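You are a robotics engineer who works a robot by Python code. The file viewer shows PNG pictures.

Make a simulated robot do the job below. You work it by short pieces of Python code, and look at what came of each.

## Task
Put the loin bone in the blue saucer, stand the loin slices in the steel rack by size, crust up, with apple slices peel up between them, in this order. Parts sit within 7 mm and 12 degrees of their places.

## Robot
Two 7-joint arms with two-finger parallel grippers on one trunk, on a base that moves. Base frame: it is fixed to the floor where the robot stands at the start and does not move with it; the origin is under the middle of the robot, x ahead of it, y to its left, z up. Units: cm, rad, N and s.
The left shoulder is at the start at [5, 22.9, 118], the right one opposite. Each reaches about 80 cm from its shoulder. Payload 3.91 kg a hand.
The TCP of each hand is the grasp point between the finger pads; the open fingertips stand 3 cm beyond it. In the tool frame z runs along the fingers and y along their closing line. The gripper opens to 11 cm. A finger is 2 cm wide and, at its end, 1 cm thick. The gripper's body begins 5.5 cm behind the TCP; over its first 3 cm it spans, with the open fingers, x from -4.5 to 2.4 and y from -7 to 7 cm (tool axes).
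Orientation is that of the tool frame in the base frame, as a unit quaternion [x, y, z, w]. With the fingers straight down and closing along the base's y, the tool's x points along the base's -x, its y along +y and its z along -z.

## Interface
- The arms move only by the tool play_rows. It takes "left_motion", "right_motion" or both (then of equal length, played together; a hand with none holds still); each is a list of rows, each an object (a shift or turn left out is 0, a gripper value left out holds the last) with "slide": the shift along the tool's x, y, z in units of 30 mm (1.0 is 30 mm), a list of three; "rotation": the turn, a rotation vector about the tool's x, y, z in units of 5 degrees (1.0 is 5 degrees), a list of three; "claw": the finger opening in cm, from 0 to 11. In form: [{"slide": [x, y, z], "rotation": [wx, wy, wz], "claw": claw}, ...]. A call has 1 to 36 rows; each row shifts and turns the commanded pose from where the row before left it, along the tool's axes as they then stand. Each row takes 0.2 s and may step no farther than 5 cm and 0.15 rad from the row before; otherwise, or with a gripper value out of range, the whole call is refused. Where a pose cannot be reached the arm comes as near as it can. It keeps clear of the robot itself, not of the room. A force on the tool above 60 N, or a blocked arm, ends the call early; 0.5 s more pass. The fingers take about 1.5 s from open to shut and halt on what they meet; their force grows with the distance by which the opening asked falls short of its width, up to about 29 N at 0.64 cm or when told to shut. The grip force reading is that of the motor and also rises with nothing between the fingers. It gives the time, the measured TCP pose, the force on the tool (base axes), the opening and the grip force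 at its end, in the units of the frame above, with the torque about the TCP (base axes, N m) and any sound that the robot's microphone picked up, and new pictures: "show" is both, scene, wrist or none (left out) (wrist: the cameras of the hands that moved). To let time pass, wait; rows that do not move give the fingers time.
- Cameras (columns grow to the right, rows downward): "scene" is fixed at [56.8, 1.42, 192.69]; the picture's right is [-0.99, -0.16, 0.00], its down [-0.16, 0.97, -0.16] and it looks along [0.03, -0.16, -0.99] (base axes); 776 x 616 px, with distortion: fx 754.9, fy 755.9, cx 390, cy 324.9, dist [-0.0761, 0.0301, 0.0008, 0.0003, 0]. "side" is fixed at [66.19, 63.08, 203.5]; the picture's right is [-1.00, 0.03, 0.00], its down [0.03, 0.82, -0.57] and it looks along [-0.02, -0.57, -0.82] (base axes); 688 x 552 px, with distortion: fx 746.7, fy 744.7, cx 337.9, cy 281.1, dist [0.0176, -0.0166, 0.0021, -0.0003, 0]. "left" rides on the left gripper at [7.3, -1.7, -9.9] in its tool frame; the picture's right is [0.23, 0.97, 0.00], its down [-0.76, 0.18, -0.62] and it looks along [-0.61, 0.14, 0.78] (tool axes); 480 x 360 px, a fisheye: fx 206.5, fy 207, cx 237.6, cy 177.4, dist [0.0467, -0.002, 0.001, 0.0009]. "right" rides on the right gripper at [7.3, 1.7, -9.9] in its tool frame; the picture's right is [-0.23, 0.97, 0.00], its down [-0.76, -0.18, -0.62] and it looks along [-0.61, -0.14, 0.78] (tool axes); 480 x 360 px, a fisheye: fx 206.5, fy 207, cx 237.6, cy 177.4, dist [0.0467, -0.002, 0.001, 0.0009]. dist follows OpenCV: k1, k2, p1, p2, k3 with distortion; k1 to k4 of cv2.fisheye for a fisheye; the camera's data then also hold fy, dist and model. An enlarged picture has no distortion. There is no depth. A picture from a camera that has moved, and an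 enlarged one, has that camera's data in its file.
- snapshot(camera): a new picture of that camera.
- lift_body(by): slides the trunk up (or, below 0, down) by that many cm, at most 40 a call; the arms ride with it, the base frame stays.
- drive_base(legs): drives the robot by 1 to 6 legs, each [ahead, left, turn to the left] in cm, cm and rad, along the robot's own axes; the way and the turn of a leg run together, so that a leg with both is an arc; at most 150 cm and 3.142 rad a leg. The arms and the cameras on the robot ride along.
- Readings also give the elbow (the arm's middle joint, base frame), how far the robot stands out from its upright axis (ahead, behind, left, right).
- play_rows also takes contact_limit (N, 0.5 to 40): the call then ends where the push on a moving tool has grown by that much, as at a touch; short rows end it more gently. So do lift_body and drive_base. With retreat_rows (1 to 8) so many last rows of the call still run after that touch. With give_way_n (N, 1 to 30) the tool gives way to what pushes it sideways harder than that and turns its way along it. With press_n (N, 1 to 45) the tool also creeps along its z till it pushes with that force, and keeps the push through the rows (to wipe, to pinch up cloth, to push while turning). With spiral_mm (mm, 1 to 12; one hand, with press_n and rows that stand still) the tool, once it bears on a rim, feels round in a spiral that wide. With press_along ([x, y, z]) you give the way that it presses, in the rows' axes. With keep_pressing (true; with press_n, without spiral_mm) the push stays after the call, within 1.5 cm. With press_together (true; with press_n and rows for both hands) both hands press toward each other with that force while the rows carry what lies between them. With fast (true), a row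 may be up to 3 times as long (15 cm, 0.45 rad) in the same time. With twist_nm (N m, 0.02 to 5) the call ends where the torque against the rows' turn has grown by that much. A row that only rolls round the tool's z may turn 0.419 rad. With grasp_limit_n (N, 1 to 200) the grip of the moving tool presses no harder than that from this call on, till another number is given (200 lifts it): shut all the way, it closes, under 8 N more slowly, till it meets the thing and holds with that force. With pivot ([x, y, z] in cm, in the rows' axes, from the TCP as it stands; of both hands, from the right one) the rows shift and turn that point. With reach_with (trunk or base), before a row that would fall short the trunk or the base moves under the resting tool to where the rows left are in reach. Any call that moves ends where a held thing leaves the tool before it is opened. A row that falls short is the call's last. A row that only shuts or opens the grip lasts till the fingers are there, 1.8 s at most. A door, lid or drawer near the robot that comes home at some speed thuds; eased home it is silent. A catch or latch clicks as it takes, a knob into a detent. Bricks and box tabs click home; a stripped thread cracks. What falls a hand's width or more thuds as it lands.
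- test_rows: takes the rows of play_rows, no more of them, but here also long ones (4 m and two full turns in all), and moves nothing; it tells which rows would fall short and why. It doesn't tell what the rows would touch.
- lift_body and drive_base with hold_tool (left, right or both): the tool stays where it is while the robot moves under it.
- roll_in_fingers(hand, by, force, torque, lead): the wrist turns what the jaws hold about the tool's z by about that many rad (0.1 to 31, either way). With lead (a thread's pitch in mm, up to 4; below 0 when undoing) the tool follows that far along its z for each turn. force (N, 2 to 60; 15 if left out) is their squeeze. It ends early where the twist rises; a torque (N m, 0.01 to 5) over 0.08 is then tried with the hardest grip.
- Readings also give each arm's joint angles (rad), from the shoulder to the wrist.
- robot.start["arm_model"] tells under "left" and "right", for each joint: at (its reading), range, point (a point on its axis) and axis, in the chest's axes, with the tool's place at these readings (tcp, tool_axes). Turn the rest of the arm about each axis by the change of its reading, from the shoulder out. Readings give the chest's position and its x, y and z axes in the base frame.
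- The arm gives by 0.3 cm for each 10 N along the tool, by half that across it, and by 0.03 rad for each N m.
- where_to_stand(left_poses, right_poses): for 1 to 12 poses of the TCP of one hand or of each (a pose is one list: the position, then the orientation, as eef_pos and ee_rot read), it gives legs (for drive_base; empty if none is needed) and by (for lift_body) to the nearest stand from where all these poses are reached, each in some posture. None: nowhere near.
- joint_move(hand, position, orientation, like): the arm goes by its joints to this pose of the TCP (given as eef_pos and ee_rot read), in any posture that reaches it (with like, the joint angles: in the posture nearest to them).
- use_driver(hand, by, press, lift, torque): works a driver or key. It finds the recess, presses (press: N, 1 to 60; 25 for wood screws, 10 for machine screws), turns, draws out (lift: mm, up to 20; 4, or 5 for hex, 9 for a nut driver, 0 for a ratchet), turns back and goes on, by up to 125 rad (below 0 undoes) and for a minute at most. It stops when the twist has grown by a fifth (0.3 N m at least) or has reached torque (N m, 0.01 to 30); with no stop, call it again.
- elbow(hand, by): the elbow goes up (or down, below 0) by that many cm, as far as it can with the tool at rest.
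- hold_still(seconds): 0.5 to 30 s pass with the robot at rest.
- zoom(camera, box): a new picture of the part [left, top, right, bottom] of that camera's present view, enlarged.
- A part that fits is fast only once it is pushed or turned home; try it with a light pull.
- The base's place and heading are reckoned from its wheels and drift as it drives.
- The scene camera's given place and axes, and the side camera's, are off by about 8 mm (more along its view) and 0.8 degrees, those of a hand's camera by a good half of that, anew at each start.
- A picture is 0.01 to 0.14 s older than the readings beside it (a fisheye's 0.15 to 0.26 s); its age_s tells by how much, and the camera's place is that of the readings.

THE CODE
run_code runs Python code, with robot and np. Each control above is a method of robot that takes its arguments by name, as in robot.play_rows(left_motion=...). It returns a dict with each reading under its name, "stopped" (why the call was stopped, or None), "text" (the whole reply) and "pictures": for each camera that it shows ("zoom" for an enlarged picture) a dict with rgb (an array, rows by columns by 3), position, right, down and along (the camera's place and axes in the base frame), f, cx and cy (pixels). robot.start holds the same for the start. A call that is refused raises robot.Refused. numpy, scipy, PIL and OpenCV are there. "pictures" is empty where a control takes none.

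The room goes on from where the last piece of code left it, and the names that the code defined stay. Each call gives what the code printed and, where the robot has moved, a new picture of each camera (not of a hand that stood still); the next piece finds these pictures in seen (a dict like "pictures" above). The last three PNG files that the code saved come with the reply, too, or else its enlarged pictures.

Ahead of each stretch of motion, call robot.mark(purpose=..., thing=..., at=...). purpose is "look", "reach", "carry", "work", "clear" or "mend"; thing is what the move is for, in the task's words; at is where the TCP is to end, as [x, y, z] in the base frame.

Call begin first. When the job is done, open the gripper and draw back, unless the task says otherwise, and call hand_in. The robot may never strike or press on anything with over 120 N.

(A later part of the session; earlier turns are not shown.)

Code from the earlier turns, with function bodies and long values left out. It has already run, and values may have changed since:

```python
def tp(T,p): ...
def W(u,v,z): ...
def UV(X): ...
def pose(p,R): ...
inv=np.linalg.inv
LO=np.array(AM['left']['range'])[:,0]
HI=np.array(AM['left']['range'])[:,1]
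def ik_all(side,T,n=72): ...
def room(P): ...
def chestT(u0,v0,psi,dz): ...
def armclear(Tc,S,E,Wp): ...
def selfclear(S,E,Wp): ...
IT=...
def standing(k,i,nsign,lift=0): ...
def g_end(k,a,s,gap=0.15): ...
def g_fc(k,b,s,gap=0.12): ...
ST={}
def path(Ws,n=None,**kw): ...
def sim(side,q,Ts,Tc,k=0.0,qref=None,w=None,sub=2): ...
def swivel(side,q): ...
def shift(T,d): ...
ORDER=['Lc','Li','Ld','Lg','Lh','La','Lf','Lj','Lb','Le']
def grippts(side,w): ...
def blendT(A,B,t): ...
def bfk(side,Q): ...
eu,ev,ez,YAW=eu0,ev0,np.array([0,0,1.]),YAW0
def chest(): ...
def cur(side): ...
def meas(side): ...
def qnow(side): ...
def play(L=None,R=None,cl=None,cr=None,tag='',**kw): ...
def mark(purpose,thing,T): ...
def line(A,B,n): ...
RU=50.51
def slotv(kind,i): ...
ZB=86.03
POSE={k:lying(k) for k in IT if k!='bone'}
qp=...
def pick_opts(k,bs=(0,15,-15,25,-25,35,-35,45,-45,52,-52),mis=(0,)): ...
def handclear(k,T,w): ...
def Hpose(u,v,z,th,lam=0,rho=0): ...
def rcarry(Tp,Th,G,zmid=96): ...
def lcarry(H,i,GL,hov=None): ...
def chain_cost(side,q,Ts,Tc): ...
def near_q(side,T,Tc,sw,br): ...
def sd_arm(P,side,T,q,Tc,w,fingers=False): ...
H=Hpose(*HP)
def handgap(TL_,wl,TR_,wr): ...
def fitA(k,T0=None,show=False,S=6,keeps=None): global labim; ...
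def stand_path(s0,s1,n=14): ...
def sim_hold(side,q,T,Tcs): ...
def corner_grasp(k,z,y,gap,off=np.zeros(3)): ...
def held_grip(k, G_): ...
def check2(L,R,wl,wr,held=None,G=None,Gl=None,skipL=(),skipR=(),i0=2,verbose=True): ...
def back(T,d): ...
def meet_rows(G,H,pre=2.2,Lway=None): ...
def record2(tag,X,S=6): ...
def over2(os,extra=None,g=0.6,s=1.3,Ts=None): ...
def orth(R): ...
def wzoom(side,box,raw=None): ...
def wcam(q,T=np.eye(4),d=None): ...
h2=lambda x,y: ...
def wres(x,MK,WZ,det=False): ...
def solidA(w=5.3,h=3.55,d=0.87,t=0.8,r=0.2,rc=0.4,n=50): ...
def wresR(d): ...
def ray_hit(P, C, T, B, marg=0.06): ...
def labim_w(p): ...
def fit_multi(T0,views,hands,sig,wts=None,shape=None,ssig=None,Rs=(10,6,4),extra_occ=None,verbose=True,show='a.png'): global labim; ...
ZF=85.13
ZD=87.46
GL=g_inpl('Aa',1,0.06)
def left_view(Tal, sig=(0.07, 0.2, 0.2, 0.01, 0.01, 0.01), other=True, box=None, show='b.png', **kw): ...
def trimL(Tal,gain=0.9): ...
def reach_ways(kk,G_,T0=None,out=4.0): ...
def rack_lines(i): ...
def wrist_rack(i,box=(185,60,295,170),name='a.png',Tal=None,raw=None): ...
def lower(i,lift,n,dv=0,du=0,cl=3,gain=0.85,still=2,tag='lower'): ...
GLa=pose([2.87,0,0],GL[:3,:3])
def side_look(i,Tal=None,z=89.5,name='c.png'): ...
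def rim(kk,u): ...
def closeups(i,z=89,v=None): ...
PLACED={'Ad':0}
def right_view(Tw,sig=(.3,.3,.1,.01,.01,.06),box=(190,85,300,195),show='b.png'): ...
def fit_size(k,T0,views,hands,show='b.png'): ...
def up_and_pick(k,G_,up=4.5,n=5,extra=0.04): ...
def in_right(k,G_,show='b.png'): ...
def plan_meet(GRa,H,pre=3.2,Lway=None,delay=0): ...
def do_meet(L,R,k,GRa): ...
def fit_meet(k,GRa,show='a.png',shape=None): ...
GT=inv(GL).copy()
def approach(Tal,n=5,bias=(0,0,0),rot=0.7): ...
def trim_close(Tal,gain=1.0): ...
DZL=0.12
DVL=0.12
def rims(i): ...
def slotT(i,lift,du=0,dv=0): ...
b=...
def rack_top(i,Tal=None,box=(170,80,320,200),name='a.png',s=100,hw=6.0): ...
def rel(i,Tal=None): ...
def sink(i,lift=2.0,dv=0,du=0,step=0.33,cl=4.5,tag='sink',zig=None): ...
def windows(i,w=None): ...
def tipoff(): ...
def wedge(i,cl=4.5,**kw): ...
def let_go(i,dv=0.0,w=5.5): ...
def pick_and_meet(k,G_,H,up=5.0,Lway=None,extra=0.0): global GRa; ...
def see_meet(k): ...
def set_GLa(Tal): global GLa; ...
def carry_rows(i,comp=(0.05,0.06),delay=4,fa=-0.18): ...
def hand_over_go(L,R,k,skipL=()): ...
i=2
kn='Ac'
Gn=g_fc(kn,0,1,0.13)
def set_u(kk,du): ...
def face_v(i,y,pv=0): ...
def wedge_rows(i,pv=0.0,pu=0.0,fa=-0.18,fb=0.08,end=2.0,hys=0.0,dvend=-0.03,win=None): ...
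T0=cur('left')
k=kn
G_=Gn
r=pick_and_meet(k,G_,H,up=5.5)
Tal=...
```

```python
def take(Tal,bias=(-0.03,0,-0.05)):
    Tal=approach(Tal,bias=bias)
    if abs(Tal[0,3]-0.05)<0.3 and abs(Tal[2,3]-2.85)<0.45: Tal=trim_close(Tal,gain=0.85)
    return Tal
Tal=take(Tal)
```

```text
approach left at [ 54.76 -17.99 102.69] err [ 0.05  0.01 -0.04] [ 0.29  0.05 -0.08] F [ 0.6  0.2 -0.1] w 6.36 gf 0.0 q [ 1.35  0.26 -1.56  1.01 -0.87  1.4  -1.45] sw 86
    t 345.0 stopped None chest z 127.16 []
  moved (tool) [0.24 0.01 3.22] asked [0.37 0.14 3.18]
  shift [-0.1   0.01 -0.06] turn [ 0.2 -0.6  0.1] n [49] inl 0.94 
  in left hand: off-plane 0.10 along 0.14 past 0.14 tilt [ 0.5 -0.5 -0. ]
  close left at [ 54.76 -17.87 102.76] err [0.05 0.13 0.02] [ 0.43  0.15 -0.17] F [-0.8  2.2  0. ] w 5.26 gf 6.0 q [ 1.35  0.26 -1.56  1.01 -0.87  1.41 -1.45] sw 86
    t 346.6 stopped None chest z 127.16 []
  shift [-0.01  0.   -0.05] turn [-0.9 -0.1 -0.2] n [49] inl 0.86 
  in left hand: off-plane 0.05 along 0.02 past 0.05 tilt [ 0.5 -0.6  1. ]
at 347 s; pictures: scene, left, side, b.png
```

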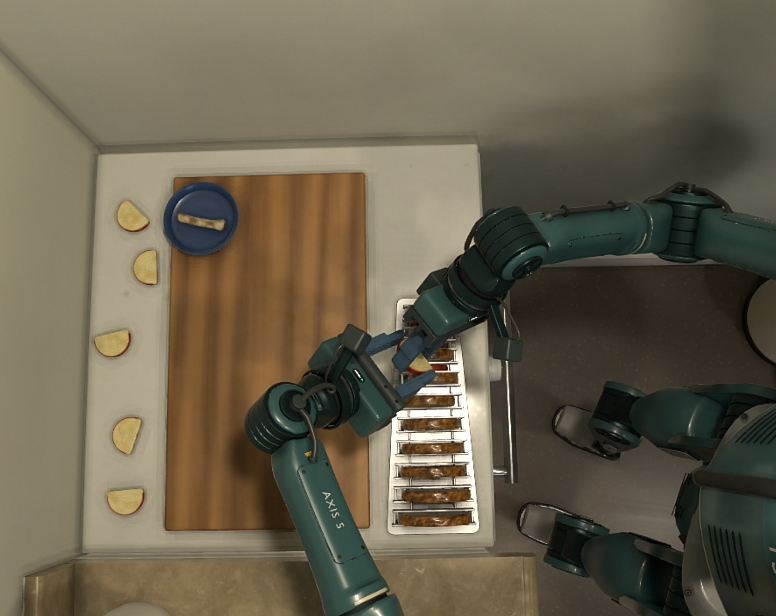

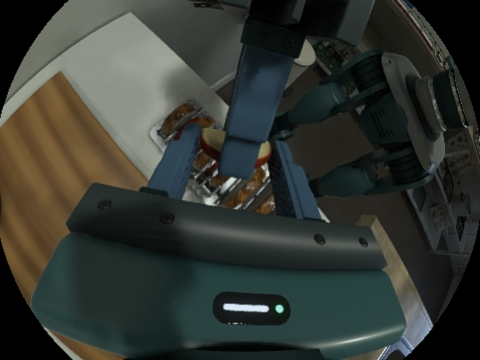

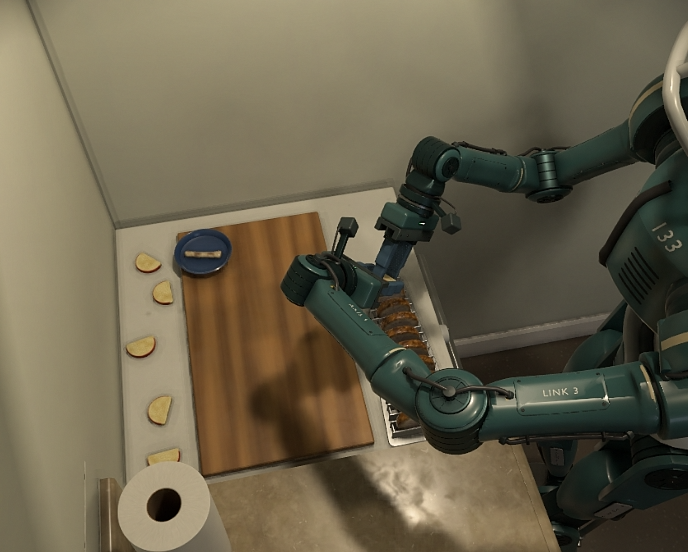

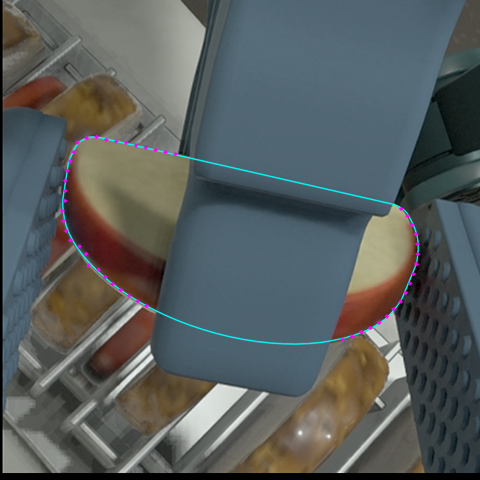

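```python
FAR=['Ae','Af','Ag','Ah','Ai']
for kk in FAR: POSE[kk]=fitA(kk)
def end_opts(k,As=(-25,-35,-45,-52)):
    out=[]
    for a in As:
        for s in(1,-1):
            G=g_end(k,a,s,0.13); c=handclear(k,POSE[k]@G,6.4)
            if c>0.4: out.append((('end',a,s),G,c))
    return out
PO2={kk:(pick_opts(kk,bs=(15,25,30,35,40,45,52)) if kk in('Ae','Ag','Ai') else end_opts(kk)) for kk in FAR}
print({k_:[(o[0],round(float(o[2]),1)) for o in v] for k_,v in PO2.items()})
def marg(side,T,Tc,swr=(-10,150)):
    r=ik_all(side,inv(Tc)@T,48)
    if r is None: return -1,0,0
    Q,E,PH,S,Wp=r; c=armclear(Tc,S,E,Wp); sc=selfclear(S,E,Wp); m=np.minimum(Q-LO,HI-Q); m[:,3]=np.minimum(m[:,3],Q[:,3]-0.2); m=m.min(1); d=np.degrees(PH)
    s=np.minimum.reduce([c/16,m,(sc+1)/10]); s[(d<swr[0])|(d>swr[1])]=-1; j=s.argmax(); return s[j],d[j],Q[j]
res=[]
for v0 in(-21,-18,-15,-12,-9):
    for psi in(15,20,24,28,32):
        for dz in(-7.5,-4,0):
            Tc=chestT(11.2,v0,psi,dz)
            l=[min(marg('left',standing('Aa',j,-1,lf)@GL,Tc)[0] for lf in(2,9.5)) for j in range(4,9)]
            rr=[max(marg('right',POSE[kk]@G,Tc,(0,100))[0] for o,G,_ in PO2[kk]) for kk in FAR]
            res.append((min(l+rr),v0,psi,dz,np.round(l,2),np.round(rr,2)))
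for a in sorted(res,key=lambda a:-a[0])[:12]: print(round(a[0],2),a[1:])
```

```text
shift [-0.02  0.01 -0.01] turn [-0.  -0.  -0.1] h,t scale 1.031 1.001 n [90, 90] inliers 0.76
  Ae [ 94.25 -43.17  85.09] 45.5
  shift [-0.03  0.04  0.  ] turn [-0.  -0.   0.2] h,t scale 1.031 1.001 n [90, 90] inliers 0.70
  Af [ 91.34 -34.85  85.1 ] 4.2
  shift [-0.    0.01 -0.01] turn [-0.  -0.  -0.1] h,t scale 1.032 1.001 n [90, 90] inliers 0.66
  Ag [ 96.88 -24.27  85.09] 101.9
  shift [-0.04  0.03 -0.  ] turn [-0.  -0.   0.2] h,t scale 1.038 1.001 n [90, 90] inliers 0.77
  Ah [ 93.58 -10.08  85.1 ] -17.8
  shift [-0.04 -0.01  0.01] turn [-0.  -0.  -0.3] h,t scale 1.026 1.0 n [90, 52] inliers 0.84
  Ai [94.19 -1.63 85.11] 94.6
{'Ae': [((15, 1, 0), 1.5), ((15, -1, 0), 1.3), ((25, 1, 0), 1.8), ((25, -1, 0), 1.8), ((30, 1, 0), 1.7), ((30, -1, 0), 1.7), ((35, 1, 0), 1.6), ((35, -1, 0), 1.6), ((40, 1, 0), 1.5), ((40, -1, 0), 1.5), ((45, 1, 0), 1.1), ((45, -1, 0), 0.8)], 'Af': [(('end', -25, 1), 1.6), (('end', -25, -1), 1.6), (('end', -35, 1), 0.9), (('end', -35, -1), 0.9)], 'Ag': [((15, 1, 0), 1.2), ((25, 1, 0), 1.7), ((30, 1, 0), 1.7), ((35, 1, 0), 1.6), ((35, -1, 0), 1.6), ((40, 1, 0), 1.5), ((40, -1, 0), 1.5), ((45, 1, 0), 1.4), ((45, -1, 0), 1.6), ((52, -1, 0), 1.5)], 'Ah': [(('end', -25, 1), 1.8), (('end', -25, -1), 1.8), (('end', -35, 1), 1.6), (('end', -35, -1), 1.6), (('end', -45, 1), 1.3), (('end', -45, -1), 1.5), (('end', -52, -1), 1.5)], 'Ai': [((15, 1, 0), 1.5), ((25, 1, 0), 1.3), ((25, -1, 0), 1.3), ((30, 1, 0), 1.3), ((30, -1, 0), 1.3), ((35, 1, 0), 1.3), ((35, -1, 0), 1.3), ((40, 1, 0), 1.3), ((40, -1, 0), 1.3), ((45, 1, 0), 1.3), ((45, -1, 0), 1.3), ((52, -1, 0), 1.3)]}
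0.17 (-18, 32, -7.5, array([0.17, 0.26, 0.34, 0.42, 0.49]), array([0.47, 0.32, 0.51, 0.41, 0.17]))
0.16 (-15, 28, -7.5, array([0.17, 0.26, 0.35, 0.43, 0.51]), array([0.5 , 0.4 , 0.55, 0.4 , 0.16]))
0.13 (-12, 24, -7.5, array([0.16, 0.26, 0.35, 0.44, 0.52]), array([0.32, 0.51, 0.57, 0.37, 0.13]))
0.08 (-15, 32, -4, array([0.08, 0.18, 0.26, 0.35, 0.43]), array([0.53, 0.46, 0.61, 0.48, 0.33]))
0.08 (-15, 32, -7.5, array([0.08, 0.17, 0.26, 0.34, 0.42]), array([0.51, 0.36, 0.54, 0.48, 0.35]))
0.08 (-12, 28, -4, array([0.08, 0.17, 0.27, 0.35, 0.44]), array([0.41, 0.56, 0.6 , 0.47, 0.31]))
0.08 (-12, 28, -7.5, array([0.08, 0.17, 0.26, 0.35, 0.43]), array([0.49, 0.46, 0.58, 0.48, 0.35]))
0.07 (-9, 24, -4, array([0.07, 0.17, 0.26, 0.36, 0.45]), array([0.15, 0.46, 0.57, 0.43, 0.27]))
0.07 (-9, 24, -7.5, array([0.07, 0.17, 0.26, 0.36, 0.44]), array([0.3 , 0.51, 0.59, 0.48, 0.35]))
0.05 (-15, 32, 0, array([0.08, 0.17, 0.26, 0.34, 0.42]), array([0.44, 0.58, 0.64, 0.35, 0.05]))
-0.03 (-12, 28, 0, array([0.08, 0.17, 0.26, 0.35, 0.44]), array([ 0.24,  0.55,  0.53,  0.31, -0.03]))
-1 (-21, 15, -7.5, array([0.6 , 0.63, 0.63, 0.63, 0.62]), array([-1.  ,  0.39, -1.  , -1.  , -1.  ]))
at 347 s; pictures: 796_zoom.png, 797_zoom.png, 798_zoom.png
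```

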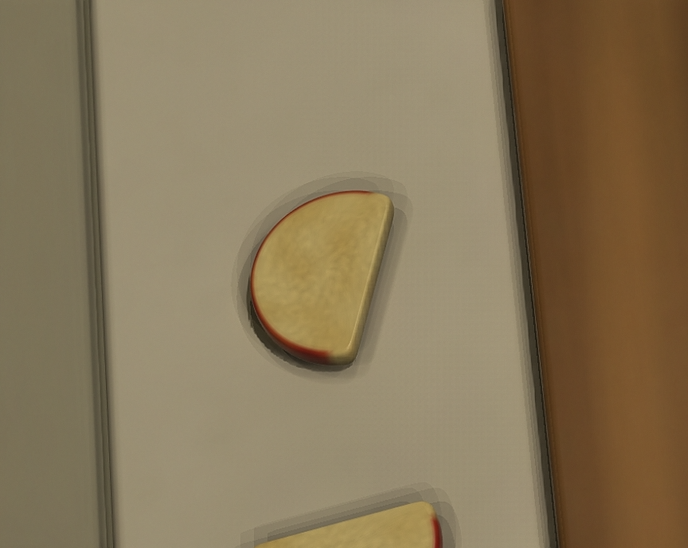

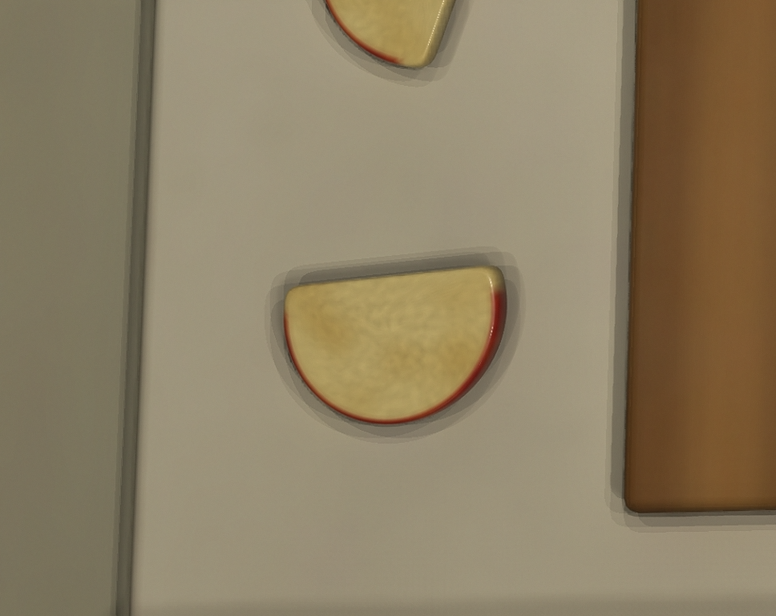

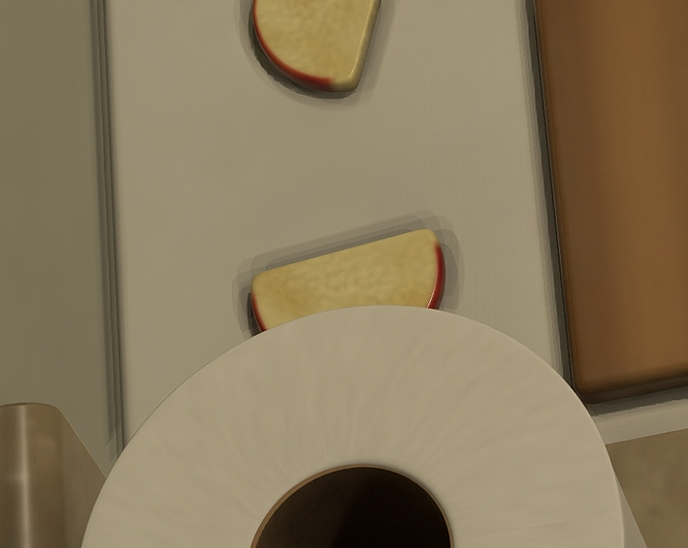

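```python
for a in res:
    if a[1] in(-21,-18,-12,-9) and a[2] in(24,28) and a[3] in(-7.5,-4,0): print(a[1:])
import time
t=time.time(); rows=path(lcarry(H,4,GL),vl=6,va=0.22); print(time.time()-t); chain_cost('left',qnow('left'),rows,chest()); print(time.time()-t,len(rows))
```

```text
(-21, 24, -7.5, array([0.42, 0.5 , 0.57, 0.61, 0.61]), array([ 0.23,  0.43,  0.41, -1.  , -1.  ]))
(-21, 24, -4, array([0.42, 0.5 , 0.58, 0.64, 0.66]), array([-0.01,  0.5 ,  0.39, -1.  , -1.  ]))
(-21, 24, 0, array([0.42, 0.5 , 0.57, 0.64, 0.64]), array([-1.  ,  0.48,  0.35, -1.  , -1.  ]))
(-21, 28, -7.5, array([0.34, 0.42, 0.5 , 0.56, 0.6 ]), array([ 0.45,  0.35,  0.45, -1.  , -1.  ]))
(-21, 28, -4, array([0.34, 0.42, 0.5 , 0.57, 0.62]), array([ 0.36,  0.46,  0.51, -1.  , -1.  ]))
(-21, 28, 0, array([0.34, 0.42, 0.5 , 0.56, 0.63]), array([ 0.16,  0.57,  0.39, -1.  , -1.  ]))
(-18, 24, -7.5, array([0.34, 0.42, 0.51, 0.58, 0.61]), array([ 0.29,  0.45,  0.49, -1.  , -1.  ]))
(-18, 24, -4, array([0.34, 0.43, 0.51, 0.58, 0.65]), array([ 0.14,  0.52,  0.41, -1.  , -1.  ]))
(-18, 24, 0, array([0.34, 0.43, 0.51, 0.58, 0.64]), array([-1.  ,  0.48,  0.44, -1.  , -1.  ]))
(-18, 28, -7.5, array([0.25, 0.34, 0.42, 0.5 , 0.56]), array([ 0.47,  0.35,  0.51,  0.09, -1.  ]))
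(-18, 28, -4, array([0.25, 0.34, 0.43, 0.5 , 0.57]), array([ 0.4 ,  0.47,  0.56, -1.  , -1.  ]))
(-18, 28, 0, array([0.25, 0.34, 0.43, 0.5 , 0.57]), array([ 0.23,  0.58,  0.46, -1.  , -1.  ]))
(-12, 24, -7.5, array([0.16, 0.26, 0.35, 0.44, 0.52]), array([0.32, 0.51, 0.57, 0.37, 0.13]))
(-12, 24, -4, array([0.16, 0.26, 0.35, 0.44, 0.52]), array([ 0.19,  0.5 ,  0.5 ,  0.23, -1.  ]))
(-12, 24, 0, array([0.16, 0.26, 0.35, 0.44, 0.52]), array([-1.  ,  0.53,  0.52, -1.  , -1.  ]))
(-12, 28, -7.5, array([0.08, 0.17, 0.26, 0.35, 0.43]), array([0.49, 0.46, 0.58, 0.48, 0.35]))
(-12, 28, -4, array([0.08, 0.17, 0.27, 0.35, 0.44]), array([0.41, 0.56, 0.6 , 0.47, 0.31]))
(-12, 28, 0, array([0.08, 0.17, 0.26, 0.35, 0.44]), array([ 0.24,  0.55,  0.53,  0.31, -0.03]))
(-9, 24, -7.5, array([0.07, 0.17, 0.26, 0.36, 0.44]), array([0.3 , 0.51, 0.59, 0.48, 0.35]))
(-9, 24, -4, array([0.07, 0.17, 0.26, 0.36, 0.45]), array([0.15, 0.46, 0.57, 0.43, 0.27]))
(-9, 24, 0, array([0.07, 0.17, 0.26, 0.35, 0.44]), array([-1.  ,  0.59,  0.54,  0.25, -1.  ]))
(-9, 28, -7.5, array([-1.  ,  0.08,  0.18,  0.27,  0.36]), array([0.47, 0.53, 0.6 , 0.58, 0.42]))
(-9, 28, -4, array([-1.  ,  0.08,  0.18,  0.27,  0.36]), array([0.38, 0.59, 0.65, 0.51, 0.35]))
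(-9, 28, 0, array([-1.  ,  0.08,  0.18,  0.27,  0.36]), array([0.2 , 0.54, 0.57, 0.48, 0.35]))
0.006456136703491211
0.01841282844543457 10
at 347 s; pictures: none, as the robot has not moved
```

```python
B1=(10.9,-18,28,-4); B2=(10.9,-11,28,-4)
C=chest(); A_=(*UV(C[:3,3])[:2],np.degrees(np.arctan2(C[:3,0]@ev,C[:3,0]@eu)),C[2,3]-117.92); print(np.round(A_,2))
set_GLa(Tal); i=3; print(windows(i,2.53))
TLw=slotT(3,9.0); qL=sim('left',qnow('left'),carry_rows(3)+line(slotT(3,5),TLw,3),C)[-1][0]
steps=stand_path(A_,(*B1[:3],A_[3]),14)+stand_path((*B1[:3],A_[3]),B1,5)
oL=sim_hold('left',qL,TLw,steps); print('left hold',[(round(a[1],1),round(a[2]),round(a[3]),round(a[4],2)) for a in oL][::2],oL[-1][0].round(2),swivel('left',oL[-1][0]))
for o,G,c in PO2['Ae']:
    if o[0] not in(25,30,35): continue
    Tp=POSE['Ae']@G
    for p in((62,-36,100),):
        RW=pose(W(*p),Tp[:3,:3]); T0=cur('right'); rows=path([T0,back(T0,4),RW]); s1=sim('right',qnow('right'),rows,C); q=s1[-1][0]
        oR=sim_hold('right',q,RW,steps); s2=sim('right',oR[-1][0],path([RW,shift(Tp,ez*8),Tp]),chestT(*B1))
        print(o,len(rows),'A: err %.1f'%s1[-1][1][0],q.round(2),'sw',round(swivel('right',q)),'| hold',max(round(a[1],1) for a in oR),min(round(a[2]) for a in oR),min(round(a[3]) for a in oR),min(round(a[4],2) for a in oR),oR[-1][0].round(2),'| pick err %.1f room %.1f'%(s2[-1][1][0],min(a[3] for a in s2)),s2[-1][0].round(2),round(swivel('right',s2[-1][0])))
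```

```text
[ 10.62   1.93 -22.57   8.91]
(np.float64(0.85), np.float64(-0.35), np.float64(5.09), np.float64(6.03))
left hold [(np.float64(0.0), 26, 21, np.float64(0.48)), (np.float64(0.0), 27, 20, np.float64(0.42)), (np.float64(0.0), 27, 18, np.float64(0.35)), (np.float64(0.0), 27, 17, np.float64(0.29)), (np.float64(0.0), 27, 16, np.float64(0.23)), (np.float64(0.0), 27, 16, np.float64(0.18)), (np.float64(0.0), 27, 15, np.float64(0.12)), (np.float64(0.0), 27, 14, np.float64(0.1)), (np.float64(0.0), 26, 14, np.float64(0.13)), (np.float64(0.0), 23, 14, np.float64(0.14))] [ 1.85 -0.26 -1.76  1.34 -1.24  1.39 -0.52] 111.09005251892576
(25, 1, 0) 12 A: err 0.0 [ 0.99  0.28 -0.88  1.26  0.49 -1.59  1.03] sw 49 | hold 0.0 -11 23 0.02 [ 1.07  1.34 -0.9   2.21  1.18 -1.98  1.98] | pick err 2.2 room -11.3 [ 1.38  0.57 -1.14  0.16  0.87 -1.18  0.93] 71
(25, -1, 0) 26 A: err 12.5 [ 0.84 -0.38  0.59  1.41 -0.66 -1.53  2.98] sw -39 | hold 12.1 5 8 0.02 [ 0.9  -0.38  0.69  2.24 -1.24 -1.94  2.98] | pick err 18.1 room 5.5 [ 1.68 -0.22  1.76  1.58 -1.59 -0.97  2.98] -101
(30, 1, 0) 12 A: err 0.0 [ 0.96  0.3  -0.9   1.33  0.41 -1.56  1.07] sw 50 | hold 0.0 -11 23 0.03 [ 1.28  1.34 -1.16  2.25  1.13 -1.98  2.03] | pick err 1.2 room -11.1 [ 1.37  0.55 -1.21  0.16  0.86 -1.12  0.99] 75
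(30, -1, 0) 26 A: err 12.9 [ 0.78 -0.38  0.55  1.47 -0.61 -1.46  2.98] sw -37 | hold 12.5 4 7 0.02 [ 0.86 -0.38  0.65  2.29 -1.22 -1.9   2.98] | pick err 16.1 room 4.5 [ 1.52 -0.06  1.58  1.41 -1.43 -1.05  2.98] -89
(35, 1, 0) 12 A: err 0.0 [ 0.94  0.31 -0.92  1.38  0.33 -1.53  1.11] sw 51 | hold 0.0 -11 23 0.03 [ 1.48  1.33 -1.4   2.28  1.08 -1.98  2.08] | pick err 0.2 room -10.7 [ 1.37  0.53 -1.42  0.16  0.96 -1.05  1.07] 87
(35, -1, 0) 26 A: err 13.1 [ 0.72 -0.38  0.52  1.53 -0.57 -1.39  2.98] sw -36 | hold 12.8 3 6 0.02 [ 0.82 -0.38  0.61  2.33 -1.2  -1.84  2.98] | pick err 14.9 room 3.6 [ 1.59 -0.08  1.72  1.41 -1.51 -0.84  2.98] -97
at 347 s; pictures: none, as the robot has not moved
```

```python
GLn=inv(GT)
def hand_room(side,T,w):
    U=UV(tp(T,grippts(side,w)[::2])); top=np.where((abs(U[:,0]-RU)<7)&(U[:,1]>-29)&(U[:,1]<4),ZF+8.0,ZB+2); return min((U[:,2]-top).min(),room(U).min())
def costH(x,Tc,k,G,qp,qs,i,det=False,Tp=None,Ts=None):
    Hh=Hpose(*x); TR_=Hh@G; TL_=Hh@GLn; Tp=POSE[k]@G if Tp is None else Tp
    hg=min(handgap(TL_,6.4,TR_,3.45),handgap(TL_,5.1,TR_,4.3)+0.1); c=20*max(0,0.9-hg)
    hr=min(hand_room('left',TL_,6.4),hand_room('right',TR_,4.7),hand_room('right',back(TR_,4),4.7)); c+=2*max(0,3-hr)
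    rr=path(rcarry(Tp,TR_,G,zmid=93)+[back(TR_,4)],vl=6,va=0.22); cR,mR,clR,stR,qe=chain_cost('right',qp,rr,Tc)
    rl=path(lcarry(Hh,i,GLn,hov=IT[ORDER[8-i]]['h']+1.5)[::-1],vl=6,va=0.22); cL,mL,clL,stL,ql=chain_cost('left',qs,rl,Tc)
    cB,mB,clB,_,_=chain_cost('left',ql,line(TL_,back(TL_,8),3),Tc)
    ag=min(sd_arm(tp(TL_,grippts('left',6.4)[::3]),'right',back(TR_,4),qe,Tc,4.7).min(),sd_arm(tp(TR_,grippts('right',4.7)[::3]),'left',TL_,ql,Tc,6.4).min()); c+=2*max(0,2.5-ag)
    tot=c+cR+cL*2+cB+0.08*(len(rr)+2*len(rl))
    if det: print('  H',np.round(x,1),'tot %.2f hg %.1f hr %.1f ag %.1f'%(tot,hg,hr,ag),'| R c %.1f m %.2f room %.1f n %d'%(cR,mR,clR,len(rr)),qe.round(2),round(swivel('right',qe)),'| L c %.1f m %.2f/%.2f room %.1f n %d'%(cL,mL,mB,min(clL,clB),len(rl)),ql.round(2),round(swivel('left',ql)))
    return tot
def cem(f,mu,sd,n=60,it=6,seed=0,lo=None,hi=None):
    rg=np.random.default_rng(seed); mu=np.array(mu,float); sd=np.array(sd,float); pool=[]
    for t in range(it):
        X=mu+sd*rg.standard_normal((n,len(mu)))
        if lo is not None: X=np.clip(X,lo,hi)
        pool=sorted(pool+[(f(x),tuple(x)) for x in X])[:max(6,n//7)]; E=np.array([p[1] for p in pool]); mu=E.mean(0); sd=0.25*sd+0.85*E.std(0)
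    return pool[0]
Tc=chestT(*B1); t=time.time()
qs=near_q('left',slotT(4,1.9),Tc,100,1); print(qs.round(2))
G=g_fc('Ae',35,1,0.13); qp=near_q('right',POSE['Ae']@G,Tc,20,-1); print(qp.round(2))
HLO=[48,-35,96,-90,-80,-60]; HHI=[80,0,112,90,80,60]
b=cem(lambda x:costH(x,Tc,'Ae',G,qp,qs,4),[62,-16,101,0,0,0],[7,6,3,35,35,20],n=70,it=7,lo=HLO,hi=HHI); costH(b[1],Tc,'Ae',G,qp,qs,4,True); print(time.time()-t)
```

```text
[ 1.62 -0.16 -1.75  1.4  -1.49  1.4  -0.5 ]
Traceback (most recent call last):
  File "code194", line 24, in <module>
    G=g_fc('Ae',35,1,0.13); qp=near_q('right',POSE['Ae']@G,Tc,20,-1); print(qp.round(2))
                                                                            ^^^^^^^^
AttributeError: 'NoneType' object has no attribute 'round'
at 347 s; pictures: none, as the robot has not moved
```

```python
def qlist(side,T,Tc,sws=(0,15,30,45)):
    out=[]
    for br in(1,-1):
        for sw in sws:
            q=near_q(side,T,Tc,sw,br)
            if q is not None:
                m=np.minimum(q-LO,HI-q); m[3]=9; S,E,Wp,_,_=bfk(side,q[None]); out.append((br,sw,round(float(m.min()),2),round(float(q[3]),2),round(float(q[5]),2),round(float(q[6]),1),round(float(armclear(Tc,S,E,Wp)[0]),1)))
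    return out
for B in (B1,(11,-18,29,-7),(11,-17,30,-6)):
    print(B)
    for kk in('Ae','Af','Ag'):
        for o,G,c in PO2[kk]:
            l=qlist('right',POSE[kk]@G,chestT(*B),(20,))
            if l: print('  ',kk,o,round(c,1),l)
```

```text
(10.9, -18, 28, -4)
   Ae (40, 1, 0) 1.5 [(-1, 20, 0.84, 0.42, -1.16, 1.0, 10.1)]
   Ae (40, -1, 0) 1.5 [(-1, 20, 0.84, 0.42, -1.16, -2.1, 10.1)]
   Ae (45, 1, 0) 1.1 [(1, 20, 0.04, 0.55, 1.18, -2.1, 9.8), (-1, 20, 0.83, 0.55, -1.18, 1.1, 9.8)]
   Ae (45, -1, 0) 0.8 [(1, 20, 0.04, 0.55, 1.18, 1.1, 9.8), (-1, 20, 0.83, 0.55, -1.18, -2.1, 9.8)]
   Af ('end', -25, 1) 1.6 [(-1, 20, 0.63, 0.82, -1.38, 0.1, 7.8)]
   Af ('end', -25, -1) 1.6 [(1, 20, 0.04, 0.82, 1.38, 0.1, 7.8)]
   Af ('end', -35, 1) 0.9 [(-1, 20, 0.73, 1.07, -1.28, 0.1, 4.1)]
   Ag (35, 1, 0) 1.6 [(-1, 20, 0.76, 0.33, -0.94, 0.0, 10.4)]
   Ag (35, -1, 0) 1.6 [(1, 20, 0.05, 0.33, 0.94, 0.0, 10.4)]
   Ag (40, 1, 0) 1.5 [(-1, 20, 0.78, 0.6, -0.96, 0.1, 9.9)]
   Ag (45, 1, 0) 1.4 [(-1, 20, 0.79, 0.74, -0.92, 0.1, 7.3)]
(11, -18, 29, -7)
   Ae (35, 1, 0) 1.6 [(-1, 20, 0.75, 0.42, -1.26, 0.9, 9.0)]
   Ae (35, -1, 0) 1.6 [(-1, 20, 0.75, 0.42, -1.26, -2.2, 9.0)]
   Ae (40, 1, 0) 1.5 [(-1, 20, 0.72, 0.58, -1.28, 1.0, 8.5)]
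   Ae (40, -1, 0) 1.5 [(-1, 20, 0.72, 0.58, -1.28, -2.2, 8.5)]
   Ae (45, 1, 0) 1.1 [(-1, 20, 0.73, 0.69, -1.28, 1.0, 6.4)]
   Ae (45, -1, 0) 0.8 [(-1, 20, 0.73, 0.69, -1.28, -2.1, 6.4)]
   Af ('end', -25, 1) 1.6 [(-1, 20, 0.55, 0.89, -1.46, 0.1, 5.7)]
   Af ('end', -25, -1) 1.6 [(1, 20, 0.05, 0.89, 1.46, 0.1, 5.7)]
   Af ('end', -35, 1) 0.9 [(-1, 20, 0.64, 1.13, -1.36, 0.1, 1.7)]
   Af ('end', -35, -1) 0.9 [(1, 20, 0.02, 1.13, 1.36, 0.1, 1.7)]
   Ag (35, 1, 0) 1.6 [(-1, 20, 0.8, 0.53, -1.09, 0.1, 9.8)]
   Ag (35, -1, 0) 1.6 [(1, 20, 0.04, 0.53, 1.09, 0.1, 9.8)]
   Ag (40, 1, 0) 1.5 [(-1, 20, 0.82, 0.72, -1.07, 0.1, 6.7)]
   Ag (45, 1, 0) 1.4 [(-1, 20, 0.82, 0.84, -1.02, 0.1, 4.3)]
(11, -17, 30, -6)
   Ae (35, 1, 0) 1.6 [(-1, 20, 0.75, 0.46, -1.26, 0.9, 9.0)]
   Ae (35, -1, 0) 1.6 [(-1, 20, 0.75, 0.46, -1.26, -2.2, 9.0)]
   Ae (40, 1, 0) 1.5 [(-1, 20, 0.74, 0.61, -1.27, 1.0, 8.6)]
   Ae (40, -1, 0) 1.5 [(-1, 20, 0.74, 0.61, -1.27, -2.2, 8.6)]
   Ae (45, 1, 0) 1.1 [(-1, 20, 0.75, 0.71, -1.26, 1.0, 6.7)]
   Ae (45, -1, 0) 0.8 [(-1, 20, 0.75, 0.71, -1.26, -2.2, 6.7)]
   Af ('end', -25, 1) 1.6 [(-1, 20, 0.56, 0.91, -1.45, 0.1, 6.0)]
   Af ('end', -25, -1) 1.6 [(1, 20, 0.06, 0.91, 1.45, 0.1, 6.0)]
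   Af ('end', -35, 1) 0.9 [(-1, 20, 0.66, 1.14, -1.35, 0.1, 2.2)]
   Af ('end', -35, -1) 0.9 [(1, 20, 0.03, 1.14, 1.35, 0.1, 2.2)]
   Ag (30, 1, 0) 1.7 [(-1, 20, 0.8, 0.19, -1.01, -0.0, 8.7)]
   Ag (35, 1, 0) 1.6 [(-1, 20, 0.84, 0.58, -1.1, 0.0, 9.6)]
   Ag (35, -1, 0) 1.6 [(1, 20, 0.04, 0.58, 1.1, 0.0, 9.6)]
   Ag (40, 1, 0) 1.5 [(-1, 20, 0.85, 0.75, -1.07, 0.1, 6.7)]
   Ag (40, -1, 0) 1.5 [(1, 20, 0.02, 0.75, 1.07, 0.1, 6.7)]
   Ag (45, 1, 0) 1.4 [(-1, 20, 0.85, 0.87, -1.02, 0.1, 4.5)]
at 347 s; pictures: none, as the robot has not moved
```

```python
B1=(10.9,-19,31,-6.5); Tc=chestT(*B1); t=time.time()
qs=near_q('left',slotT(4,1.9),Tc,100,1); print(qs.round(2))
HB={}
for kk,b_,s_,sw,j in(('Ae',38,1,12,4),('Ag',38,1,12,6)):
    G=g_fc(kk,b_,s_,0.13); qp=near_q('right',POSE[kk]@G,Tc,sw,-1); print(kk,qp.round(2)); qs=near_q('left',slotT(j,1.9),Tc,100,1)
    for seed in(0,1):
        b=cem(lambda x:costH(x,Tc,kk,G,qp,qs,j),[62,-14,101,0,0,0],[7,6,3,35,35,20],n=70,it=8,lo=HLO,hi=HHI,seed=seed); costH(b[1],Tc,kk,G,qp,qs,j,True); HB[kk,seed]=b
print(time.time()-t)
```

```text
[ 1.66 -0.19 -1.71  1.37 -1.46  1.44 -0.56]
Ae [ 1.07  0.5   0.06  0.59 -0.34 -1.29  0.9 ]
Traceback (most recent call last):
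  File "code196", line 7, in <module>
    b=cem(lambda x:costH(x,Tc,kk,G,qp,qs,j),[62,-14,101,0,0,0],[7,6,3,35,35,20],n=70,it=8,lo=HLO,hi=HHI,seed=seed); costH(b[1],Tc,kk,G,qp,qs,j,True); HB[kk,seed]=b
                                                                                             ^^^
NameError: name 'HLO' is not defined
at 347 s; pictures: none, as the robot has not moved
```

```python
HLO=[48,-35,96,-90,-80,-60]; HHI=[80,0,112,90,80,60]; t=time.time()
for kk,b_,s_,sw,j in(('Ae',38,1,12,4),('Ag',38,1,12,6)):
    G=g_fc(kk,b_,s_,0.13); qp=near_q('right',POSE[kk]@G,Tc,sw,-1); print(kk,qp.round(2)); qs=near_q('left',slotT(j,1.9),Tc,100,1)
    for seed in(0,1):
        b=cem(lambda x:costH(x,Tc,kk,G,qp,qs,j),[62,-14,101,0,0,0],[7,6,3,35,35,20],n=60,it=7,lo=HLO,hi=HHI,seed=seed); costH(b[1],Tc,kk,G,qp,qs,j,True); HB[kk,seed]=b
print(time.time()-t)
```

```text
Ae [ 1.07  0.5   0.06  0.59 -0.34 -1.29  0.9 ]
  H [ 72.7  -1.2 108.5  22.4  46.3  23.2] tot 8.96 hg 1.1 hr 13.7 ag 3.5 | R c 3.6 m 0.14 room 3.0 n 13 [ 0.95 -0.    0.3   1.75  0.69 -1.84  0.23] -14 | L c 1.2 m 0.21/0.44 room 15.7 n 9 [ 1.66 -0.02 -1.3   0.86 -1.4   0.99 -0.71] 78
  H [ 72.1  -1.1 108.2  36.9  27.5  36.3] tot 10.04 hg 1.1 hr 14.6 ag 3.5 | R c 4.9 m 0.20 room 2.0 n 14 [ 0.93  0.02  0.54  1.4   1.17 -1.81 -0.14] -24 | L c 1.1 m 0.21/0.32 room 15.8 n 9 [ 1.88 -0.12 -1.61  1.02 -1.8   1.08 -0.04] 102
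Ag [ 1.05  0.38  0.02  0.69  0.16 -1.11  0.03]
  H [ 73.4   0.  107.6  29.5  51.9  21.7] tot 6.82 hg 1.1 hr 12.4 ag 3.5 | R c 2.0 m 0.15 room 5.1 n 11 [ 1.02  0.04  0.25  1.59  0.72 -1.86  0.14] -12 | L c 1.0 m 0.38/0.50 room 16.0 n 10 [ 1.63  0.03 -1.33  0.94 -1.42  0.87 -0.58] 79
  H [ 71.4  -0.5 112.   39.5  25.9  32.2] tot 6.85 hg 1.1 hr 14.6 ag 3.5 | R c 2.1 m 0.16 room 5.1 n 12 [ 1.03 -0.    0.55  1.4   1.12 -1.85 -0.  ] -27 | L c 1.0 m 0.24/0.28 room 16.1 n 9 [ 1.94 -0.16 -1.57  0.89 -1.67  1.18 -0.17] 102
60.42745780944824
at 347 s; pictures: none, as the robot has not moved
```

```python
HLO=[48,-35,96,-90,-80,-80,-30]; HHI=[84,10,114,90,110,80,40]; t=time.time()
def opt_H(Tc,kk,G,j,mu,sd,seed=0,n=60,it=8,qp=None,Tp=None,qs=None):
    qs=near_q('left',slotT(j,1.9),Tc,100,1) if qs is None else qs; Tp=POSE[kk]@G if Tp is None else Tp
    Q,E,PH,_,_=ik_all('right',inv(Tc)@Tp,180)
    def qsw(sw): return Q[(np.abs(np.degrees(PH)-sw)+1000*(Q[:,5]>0)+1000*(Q[:,1]>np.pi/2)*(Q[:,0]<0)).argmin()] if qp is None else qp
    f=lambda x,det=False: costH(x[:6],Tc,kk,G,qsw(x[6]),qs,j,det,Tp=Tp)+0.04*(x[2]-100)
    b=cem(f,mu,sd,n=n,it=it,lo=HLO,hi=HHI,seed=seed); print(kk,'sw',round(b[1][6])); f(b[1],True); return b
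for kk,b_,j in(('Ae',38,4),('Ag',38,6)):
    G=g_fc(kk,b_,1,0.13)
    HB[kk,0]=opt_H(Tc,kk,G,j,[73,0,105,20,55,20,10],[4,4,4,20,20,20,15])
    HB[kk,1]=opt_H(Tc,kk,G,j,[72,-8,101,-20,70,0,0],[5,6,3,25,25,25,15],seed=1)
print(time.time()-t)
```

```text
Ae sw 29
  H [ 73.5  -0.4 104.2  48.   47.5  12. ] tot 7.28 hg 1.1 hr 12.7 ag 3.5 | R c 1.9 m 0.26 room 5.2 n 13 [ 1.03  0.29  0.05  1.33  1.16 -1.75  0.13] 6 | L c 1.2 m 0.21/0.47 room 15.7 n 10 [ 1.65 -0.   -1.44  0.97 -1.56  0.87 -0.21] 85
Ae sw 30
  H [ 75.9   1.2 103.6  43.6  54.8  18.1] tot 7.65 hg 1.1 hr 9.9 ag 3.5 | R c 1.8 m 0.32 room 5.3 n 13 [ 1.08  0.3  -0.04  1.26  1.11 -1.66  0.  ] 10 | L c 1.3 m 0.21/0.49 room 14.2 n 10 [ 1.57  0.01 -1.4   0.93 -1.6   0.72 -0.3 ] 81
Ag sw 40
  H [ 71.1   3.7 102.3  52.3  45.4   9. ] tot 5.74 hg 1.1 hr 9.6 ag 3.5 | R c 1.1 m 0.44 room 6.2 n 11 [ 1.03  0.35 -0.19  1.31  1.32 -1.57  0.2 ] 20 | L c 0.9 m 0.38/0.59 room 16.0 n 10 [ 1.64  0.13 -1.47  1.09 -1.55  0.89 -0.17] 87
Ag sw 40
  H [ 74.1  -1.  102.3  56.8  53.1  -1.6] tot 5.93 hg 1.1 hr 10.6 ag 3.5 | R c 1.0 m 0.31 room 8.7 n 10 [ 1.12  0.42 -0.23  1.26  1.24 -1.7   0.22] 22 | L c 1.0 m 0.38/0.47 room 13.8 n 10 [ 1.56 -0.01 -1.38  0.89 -1.41  0.82 -0.35] 80
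67.47985863685608
at 347 s; pictures: none, as the robot has not moved
```

```python
def room2(P):
    P=np.atleast_2d(P)
    def sb(d): return np.linalg.norm(np.maximum(d,0),axis=1)+np.minimum(d.max(1),0)
    v=np.clip(P[:,1],-28,3); top=ZF+5.15+0.0955*(v+26.9)+0.15; hw=3.6+(v+27.85)*0.075
    rk=sb(np.c_[abs(P[:,0]-RU)-hw,np.maximum(-28.3-P[:,1],P[:,1]-3),P[:,2]-top])
    bd=sb(np.maximum(np.array([59.3,-48.5,80])-P,P-np.array([88.3,3.2,86.2]))); sa=sb(np.c_[np.hypot(P[:,0]-83.4,P[:,1]+41.4)-5.6,P[:,2]-88.2])
    return np.min([room(P),rk,bd,sa],axis=0)
def armclear(Tc,S,E,Wp):
    E=np.atleast_2d(E); n=len(E); Wp=np.broadcast_to(Wp,E.shape)
    P=np.vstack([S+(E-S)*0.5,S+(E-S)*0.75,E,E+(Wp-E)*0.3,E+(Wp-E)*0.65,Wp]); r=np.repeat([5.5,5.5,7,4.8,4.3,5.3],n)
    return (room2(UV(tp(Tc,P)))-r).reshape(6,n).min(0)
t=time.time()
for kk,b_,j in(('Ae',38,4),('Ag',38,6)):
    G=g_fc(kk,b_,1,0.13)
    HB[kk,0]=opt_H(Tc,kk,G,j,[73,0,103,48,48,12,33],[4,4,3,15,15,15,10],it=7)
print(time.time()-t)
```

```text
Ae sw 37
  H [ 75.4   0.5 103.6  58.9  54.9  -3. ] tot 7.93 hg 1.1 hr 10.6 ag 3.5 | R c 2.1 m 0.26 room 4.4 n 13 [ 1.22  0.33 -0.18  1.12  1.12 -1.75  0.15] 16 | L c 1.4 m 0.21/0.44 room 13.1 n 10 [ 1.56 -0.04 -1.32  0.77 -1.38  0.85 -0.43] 76
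Ag sw 40
  H [ 72.6   4.2 102.9  63.3  43.2   3. ] tot 5.82 hg 1.1 hr 9.9 ag 3.5 | R c 1.1 m 0.32 room 5.1 n 11 [ 1.22  0.29 -0.2   0.94  1.34 -1.69  0.03] 16 | L c 0.9 m 0.38/0.51 room 12.5 n 10 [ 1.67  0.04 -1.49  0.94 -1.51  0.94 -0.09] 88
30.425079345703125
at 347 s; pictures: none, as the robot has not moved
```

```python
CA=chest(); CB0=chestT(*B1[:3],A_[3]); CB=chestT(*B1); Gn=g_fc('Ae',38,1,0.13); Tp=POSE['Ae']@Gn
ride=stand_path(A_,(*B1[:3],A_[3]),10); sinkT=stand_path((*B1[:3],A_[3]),B1,6)
TLw=slotT(3,10.5); qL=sim('left',qnow('left'),carry_rows(3)+line(slotT(3,5),TLw,3),CA)[-1][0]; TLb=CB0@inv(CA)@TLw
oL=sim_hold('left',qL,TLb,sinkT); print('left at B',UV(TLb[:3,3]).round(1),[(round(a[2]),round(a[4],2)) for a in oL],oL[-1][0].round(2),round(swivel('left',oL[-1][0])),'sweep',min(hand_room('left',c@inv(CA)@TLw,5.5) for c in ride).round(1))
def far_reach(T0,Tp,hov=0.9):
    Th=shift(Tp,ez*hov); M=blendT(T0,Th,0.85); M[:3,3]=T0[:3,3]*0.22+Th[:3,3]*0.78; M[2,3]=max(M[2,3],Th[2,3]+6)
    return [T0,M,shift(back(Th,1.2),ez*1.8),(Th,0.5)]
T0=cur('right'); Rg=(CA@inv(CB)@Tp)
for p in((52,-34,104),(56,-36,104),(52,-40,104),(58,-32,104),(60,-38,103)):
    for f in(0,0.35,0.7):
        RW=blendT(T0,Rg,f); RW[:3,3]=W(*p); rows=path([T0,(back(T0,2),0.7),back(T0,4),RW]); s1=sim('right',qnow('right'),rows,CA); q=s1[-1][0]
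        RWb=CB0@inv(CA)@RW; oR=sim_hold('right',q,RWb,sinkT); rr=path(far_reach(RWb,Tp)); s2=sim('right',oR[-1][0],rr,CB); S,E,Wp,_,_=bfk('right',q[None])
        sw_=min(min(armclear(c,S,E,Wp)[0],hand_room('right',c@inv(CA)@RW,4.7)) for c in [CA]+ride); m=lambda s:min(np.minimum(a[0]-LO,HI-a[0]).min() for a in s)
        print(p,f,'n',len(rows),len(rr),'gapL %.1f'%handgap(slotT(3,2),5.2,RW,4.7),'mA %.2f sweep %.1f'%(m(s1),sw_),'atB',UV(RWb[:3,3]).round(),'hold room %.1f m %.2f'%(min(a[2] for a in oR),min(a[4] for a in oR)),'reach err %.1f room %.1f m %.2f sw %.0f'%(s2[-1][1][0],min(a[3] for a in s2),m(s2),swivel('right',s2[-1][0])))
```

```text
left at B [48.7  2.8 99.5] [(20, np.float64(0.53)), (20, np.float64(0.56)), (20, np.float64(0.57)), (20, np.float64(0.58)), (20, np.float64(0.59)), (20, np.float64(0.59))] [ 2.    0.19 -1.88  1.58 -1.14  1.37  0.1 ] 116 sweep 3.4
(52, -34, 104) 0 n 8 18 gapL 5.6 mA 0.44 sweep 3.3 atB [ 64.  -7. 104.] hold room 2.3 m 0.19 reach err 0.0 room 1.9 m 0.13 sw 52
(52, -34, 104) 0.35 n 8 18 gapL 4.2 mA 0.27 sweep 4.2 atB [ 64.  -7. 104.] hold room 4.5 m 0.03 reach err 0.0 room 1.7 m 0.03 sw 59
(52, -34, 104) 0.7 n 12 18 gapL 0.1 mA 0.02 sweep 5.4 atB [ 64.  -7. 104.] hold room 12.6 m 0.03 reach err 0.0 room 0.5 m 0.05 sw 88
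(56, -36, 104) 0 n 9 18 gapL 9.1 mA 0.44 sweep 3.9 atB [ 68.  -5. 104.] hold room 2.2 m 0.22 reach err 0.0 room 2.3 m 0.17 sw 53
(56, -36, 104) 0.35 n 9 18 gapL 6.2 mA 0.33 sweep 5.4 atB [ 68.  -5. 104.] hold room 4.1 m 0.06 reach err 0.0 room 3.4 m 0.06 sw 56
(56, -36, 104) 0.7 n 12 18 gapL 2.4 mA 0.08 sweep 8.2 atB [ 68.  -5. 104.] hold room 11.2 m 0.02 reach err 0.0 room 1.9 m 0.05 sw 83
(52, -40, 104) 0 n 10 17 gapL 11.5 mA 0.43 sweep -0.1 atB [ 69. -11. 104.] hold room 4.8 m 0.18 reach err 0.0 room 2.1 m 0.16 sw 53
(52, -40, 104) 0.35 n 10 16 gapL 10.2 mA 0.32 sweep 2.0 atB [ 69. -11. 104.] hold room 5.6 m 0.04 reach err 0.0 room 2.5 m 0.04 sw 55
(52, -40, 104) 0.7 n 12 16 gapL 6.0 mA 0.06 sweep 4.5 atB [ 69. -11. 104.] hold room 10.0 m 0.03 reach err 0.0 room 1.0 m 0.04 sw 81
(58, -32, 104) 0 n 8 19 gapL 6.5 mA 0.45 sweep 6.9 atB [ 66.  -1. 104.] hold room 0.8 m 0.25 reach err 0.0 room 0.9 m 0.16 sw 53
(58, -32, 104) 0.35 n 8 19 gapL 2.2 mA 0.33 sweep 8.0 atB [ 66.  -1. 104.] hold room 2.9 m 0.02 reach err 0.0 room 2.9 m 0.02 sw 55
(58, -32, 104) 0.7 n 12 19 gapL 0.4 mA 0.07 sweep 10.8 atB [ 66.  -1. 104.] hold room 13.2 m 0.04 reach err 0.0 room 2.1 m 0.05 sw 84
(60, -38, 103) 0 n 10 17 gapL 12.0 mA 0.45 sweep 1.9 atB [ 72.  -3. 103.] hold room 3.1 m 0.28 reach err 0.0 room 3.1 m 0.23 sw 54
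(60, -38, 103) 0.35 n 10 17 gapL 8.2 mA 0.39 sweep 6.8 atB [ 72.  -3. 103.] hold room 4.3 m 0.13 reach err 0.0 room 4.3 m 0.11 sw 53
(60, -38, 103) 0.7 n 12 17 gapL 5.1 mA 0.20 sweep 9.7 atB [ 72.  -3. 103.] hold room 9.8 m 0.03 reach err 0.0 room 3.6 m 0.04 sw 69
at 347 s; pictures: none, as the robot has not moved
```

```python
RW=blendT(T0,Rg,0.22); RW[:3,3]=W(61,-37,104); Rrows=path([T0,(back(T0,2),0.7),back(T0,4),RW]); s1=sim('right',qnow('right'),Rrows,CA); q=s1[-1][0]
RWb=CB0@inv(CA)@RW; oR=sim_hold('right',q,RWb,sinkT); rr=path(far_reach(RWb,Tp)); s2=sim('right',oR[-1][0],rr,CB); S,E,Wp,_,_=bfk('right',q[None])
print([round(min(armclear(c,S,E,Wp)[0],hand_room('right',c@inv(CA)@RW,4.7)),1) for c in [CA]+ride],[(round(a[2],1),round(a[4],2)) for a in oR],[(round(a[3],1),round(np.minimum(a[0]-LO,HI-a[0]).min(),2)) for a in s2][::2],s2[-1][0].round(2))
b=opt_H(CB,'Ae',Gn,4,[74,1,103,55,50,3,33],[3,3,2,12,12,12,1],it=6,n=50,qp=s2[-1][0])
```

```text
[np.float64(7.8), np.float64(7.3), np.float64(7.0), np.float64(7.1), np.float64(7.5), np.float64(8.1), np.float64(9.1), np.float64(10.2), np.float64(11.6), np.float64(11.7), np.float64(11.6)] [(np.float64(10.7), np.float64(0.42)), (np.float64(9.2), np.float64(0.37)), (np.float64(7.8), np.float64(0.32)), (np.float64(6.5), np.float64(0.28)), (np.float64(5.4), np.float64(0.23)), (np.float64(4.4), np.float64(0.2))] [(np.float64(4.4), np.float64(0.19)), (np.float64(4.8), np.float64(0.17)), (np.float64(6.2), np.float64(0.15)), (np.float64(8.1), np.float64(0.17)), (np.float64(6.7), np.float64(0.22)), (np.float64(5.2), np.float64(0.31)), (np.float64(4.7), np.float64(0.43)), (np.float64(5.5), np.float64(0.6)), (np.float64(6.4), np.float64(0.58))] [ 1.16  0.71 -0.71  0.61  0.33 -1.32  1.13]
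Ae sw 33
  H [ 73.4   3.9 101.   71.7  51.8 -19.8] tot 9.11 hg 1.1 hr 8.2 ag 3.5 | R c 3.0 m 0.32 room 2.7 n 13 [ 1.33  0.32 -0.47  0.94  1.26 -1.69  0.26] 31 | L c 1.4 m 0.21/0.50 room 12.6 n 11 [ 1.5   0.02 -1.27  0.72 -1.23  0.96 -0.51] 73
at 347 s; pictures: none, as the robot has not moved
```

```python
HAe=b[1][:6]; kn='Ae'
L=carry_rows(i); L=L+[L[-1]]*2; R=Rrows
def hand_over_go(L,R,k,cr=(4.7,),force=False):
    L=L+[L[-1]]*(max(len(R),len(L))-len(L)+2)
    if not check2(L,R,5.2,[4.4]*4+[cr[0]]*(len(L)-4),held=k,Gl=GLa) and not force: return None
    mark('clear','apple slice',R[3]); r=play(R=[cur('right')],cr=4.3,tag='right open')
    if ST['left_width']>4.95 and not r['stopped']:
        mark('carry','apple slice',L[-1]); return play(L=L,R=R,cr=[None]*5+list(cr),tag='carry')
r=hand_over_go(carry_rows(i),Rrows,k)
if r: rack_top(i); Tal=left_view(inv(GLa),other=False); closeups(i,91.5)
```

```text
left n 21 step [0.97 0.12] err 0.0 lim j3 0.45 room 17.0 dq 0.18 sw 117 [ 1.66  0.09 -2.12  1.51 -1.43  1.04  0.18] [('held/Lf', 0.43, 17), ('held/La', 0.56, 20), ('La', 0.77, 20)]
   right n 10 step [3.52 0.06] err 0.0 lim j6 0.42 room 7.8 dq 0.13 sw 33 [ 0.87  0.34 -0.46  1.33  0.85 -1.54  1.2 ] [('room', 8.86, 20), ('Lj', 10.15, 2), ('Lb', 10.35, 2)]
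   hands [5.1 5.3 5.8 6.4 6.7 6.8 6.8 6.8] min 1.4 arms 4.0 every row is in reach
  right open right at [ 52.12 -19.83 103.41] err [-0.2   0.1   0.26] [-0.14  0.19  0.62] F [0.6 1.1 0.1] w 4.27 gf 0.1 q [ 0.52  0.3  -0.48  1.9   0.91 -1.52  1.38] sw 28
    t 347.5 stopped None chest z 127.16 []
  carry left at [ 50.36 -15.71  94.73] err [ 0.1  -0.01 -0.05] [ 0.4   0.12 -0.34] F [-0.6  0.1 -0.3] w 5.04 gf 5.7 q [ 1.66  0.09 -2.11  1.51 -1.43  1.05  0.17] sw 117
  carry right at [ 61.   -36.87 104.16] err [-0.    0.13  0.16] [ 0.11 -0.16  0.51] F [-0.5 -0.2  0. ] w 4.68 gf 0.2 q [ 0.88  0.34 -0.46  1.33  0.86 -1.54  1.19] sw 33
    t 351.8 stopped None chest z 126.9 []
  rel (du,dv,lift) [-0.21 -0.11  5.71] tilt [ 0.4  0.1 -0.3]
  shift [ 0.02 -0.07  0.04] turn [-0.3  1.7  0.6] n [78] inl 0.79 
  in left hand: off-plane 0.06 along -0.07 past 0.00 tilt [0.6 1.7 0.3]
at 352 s; pictures: scene, right, left, side, a.png, b.png, c.png
```

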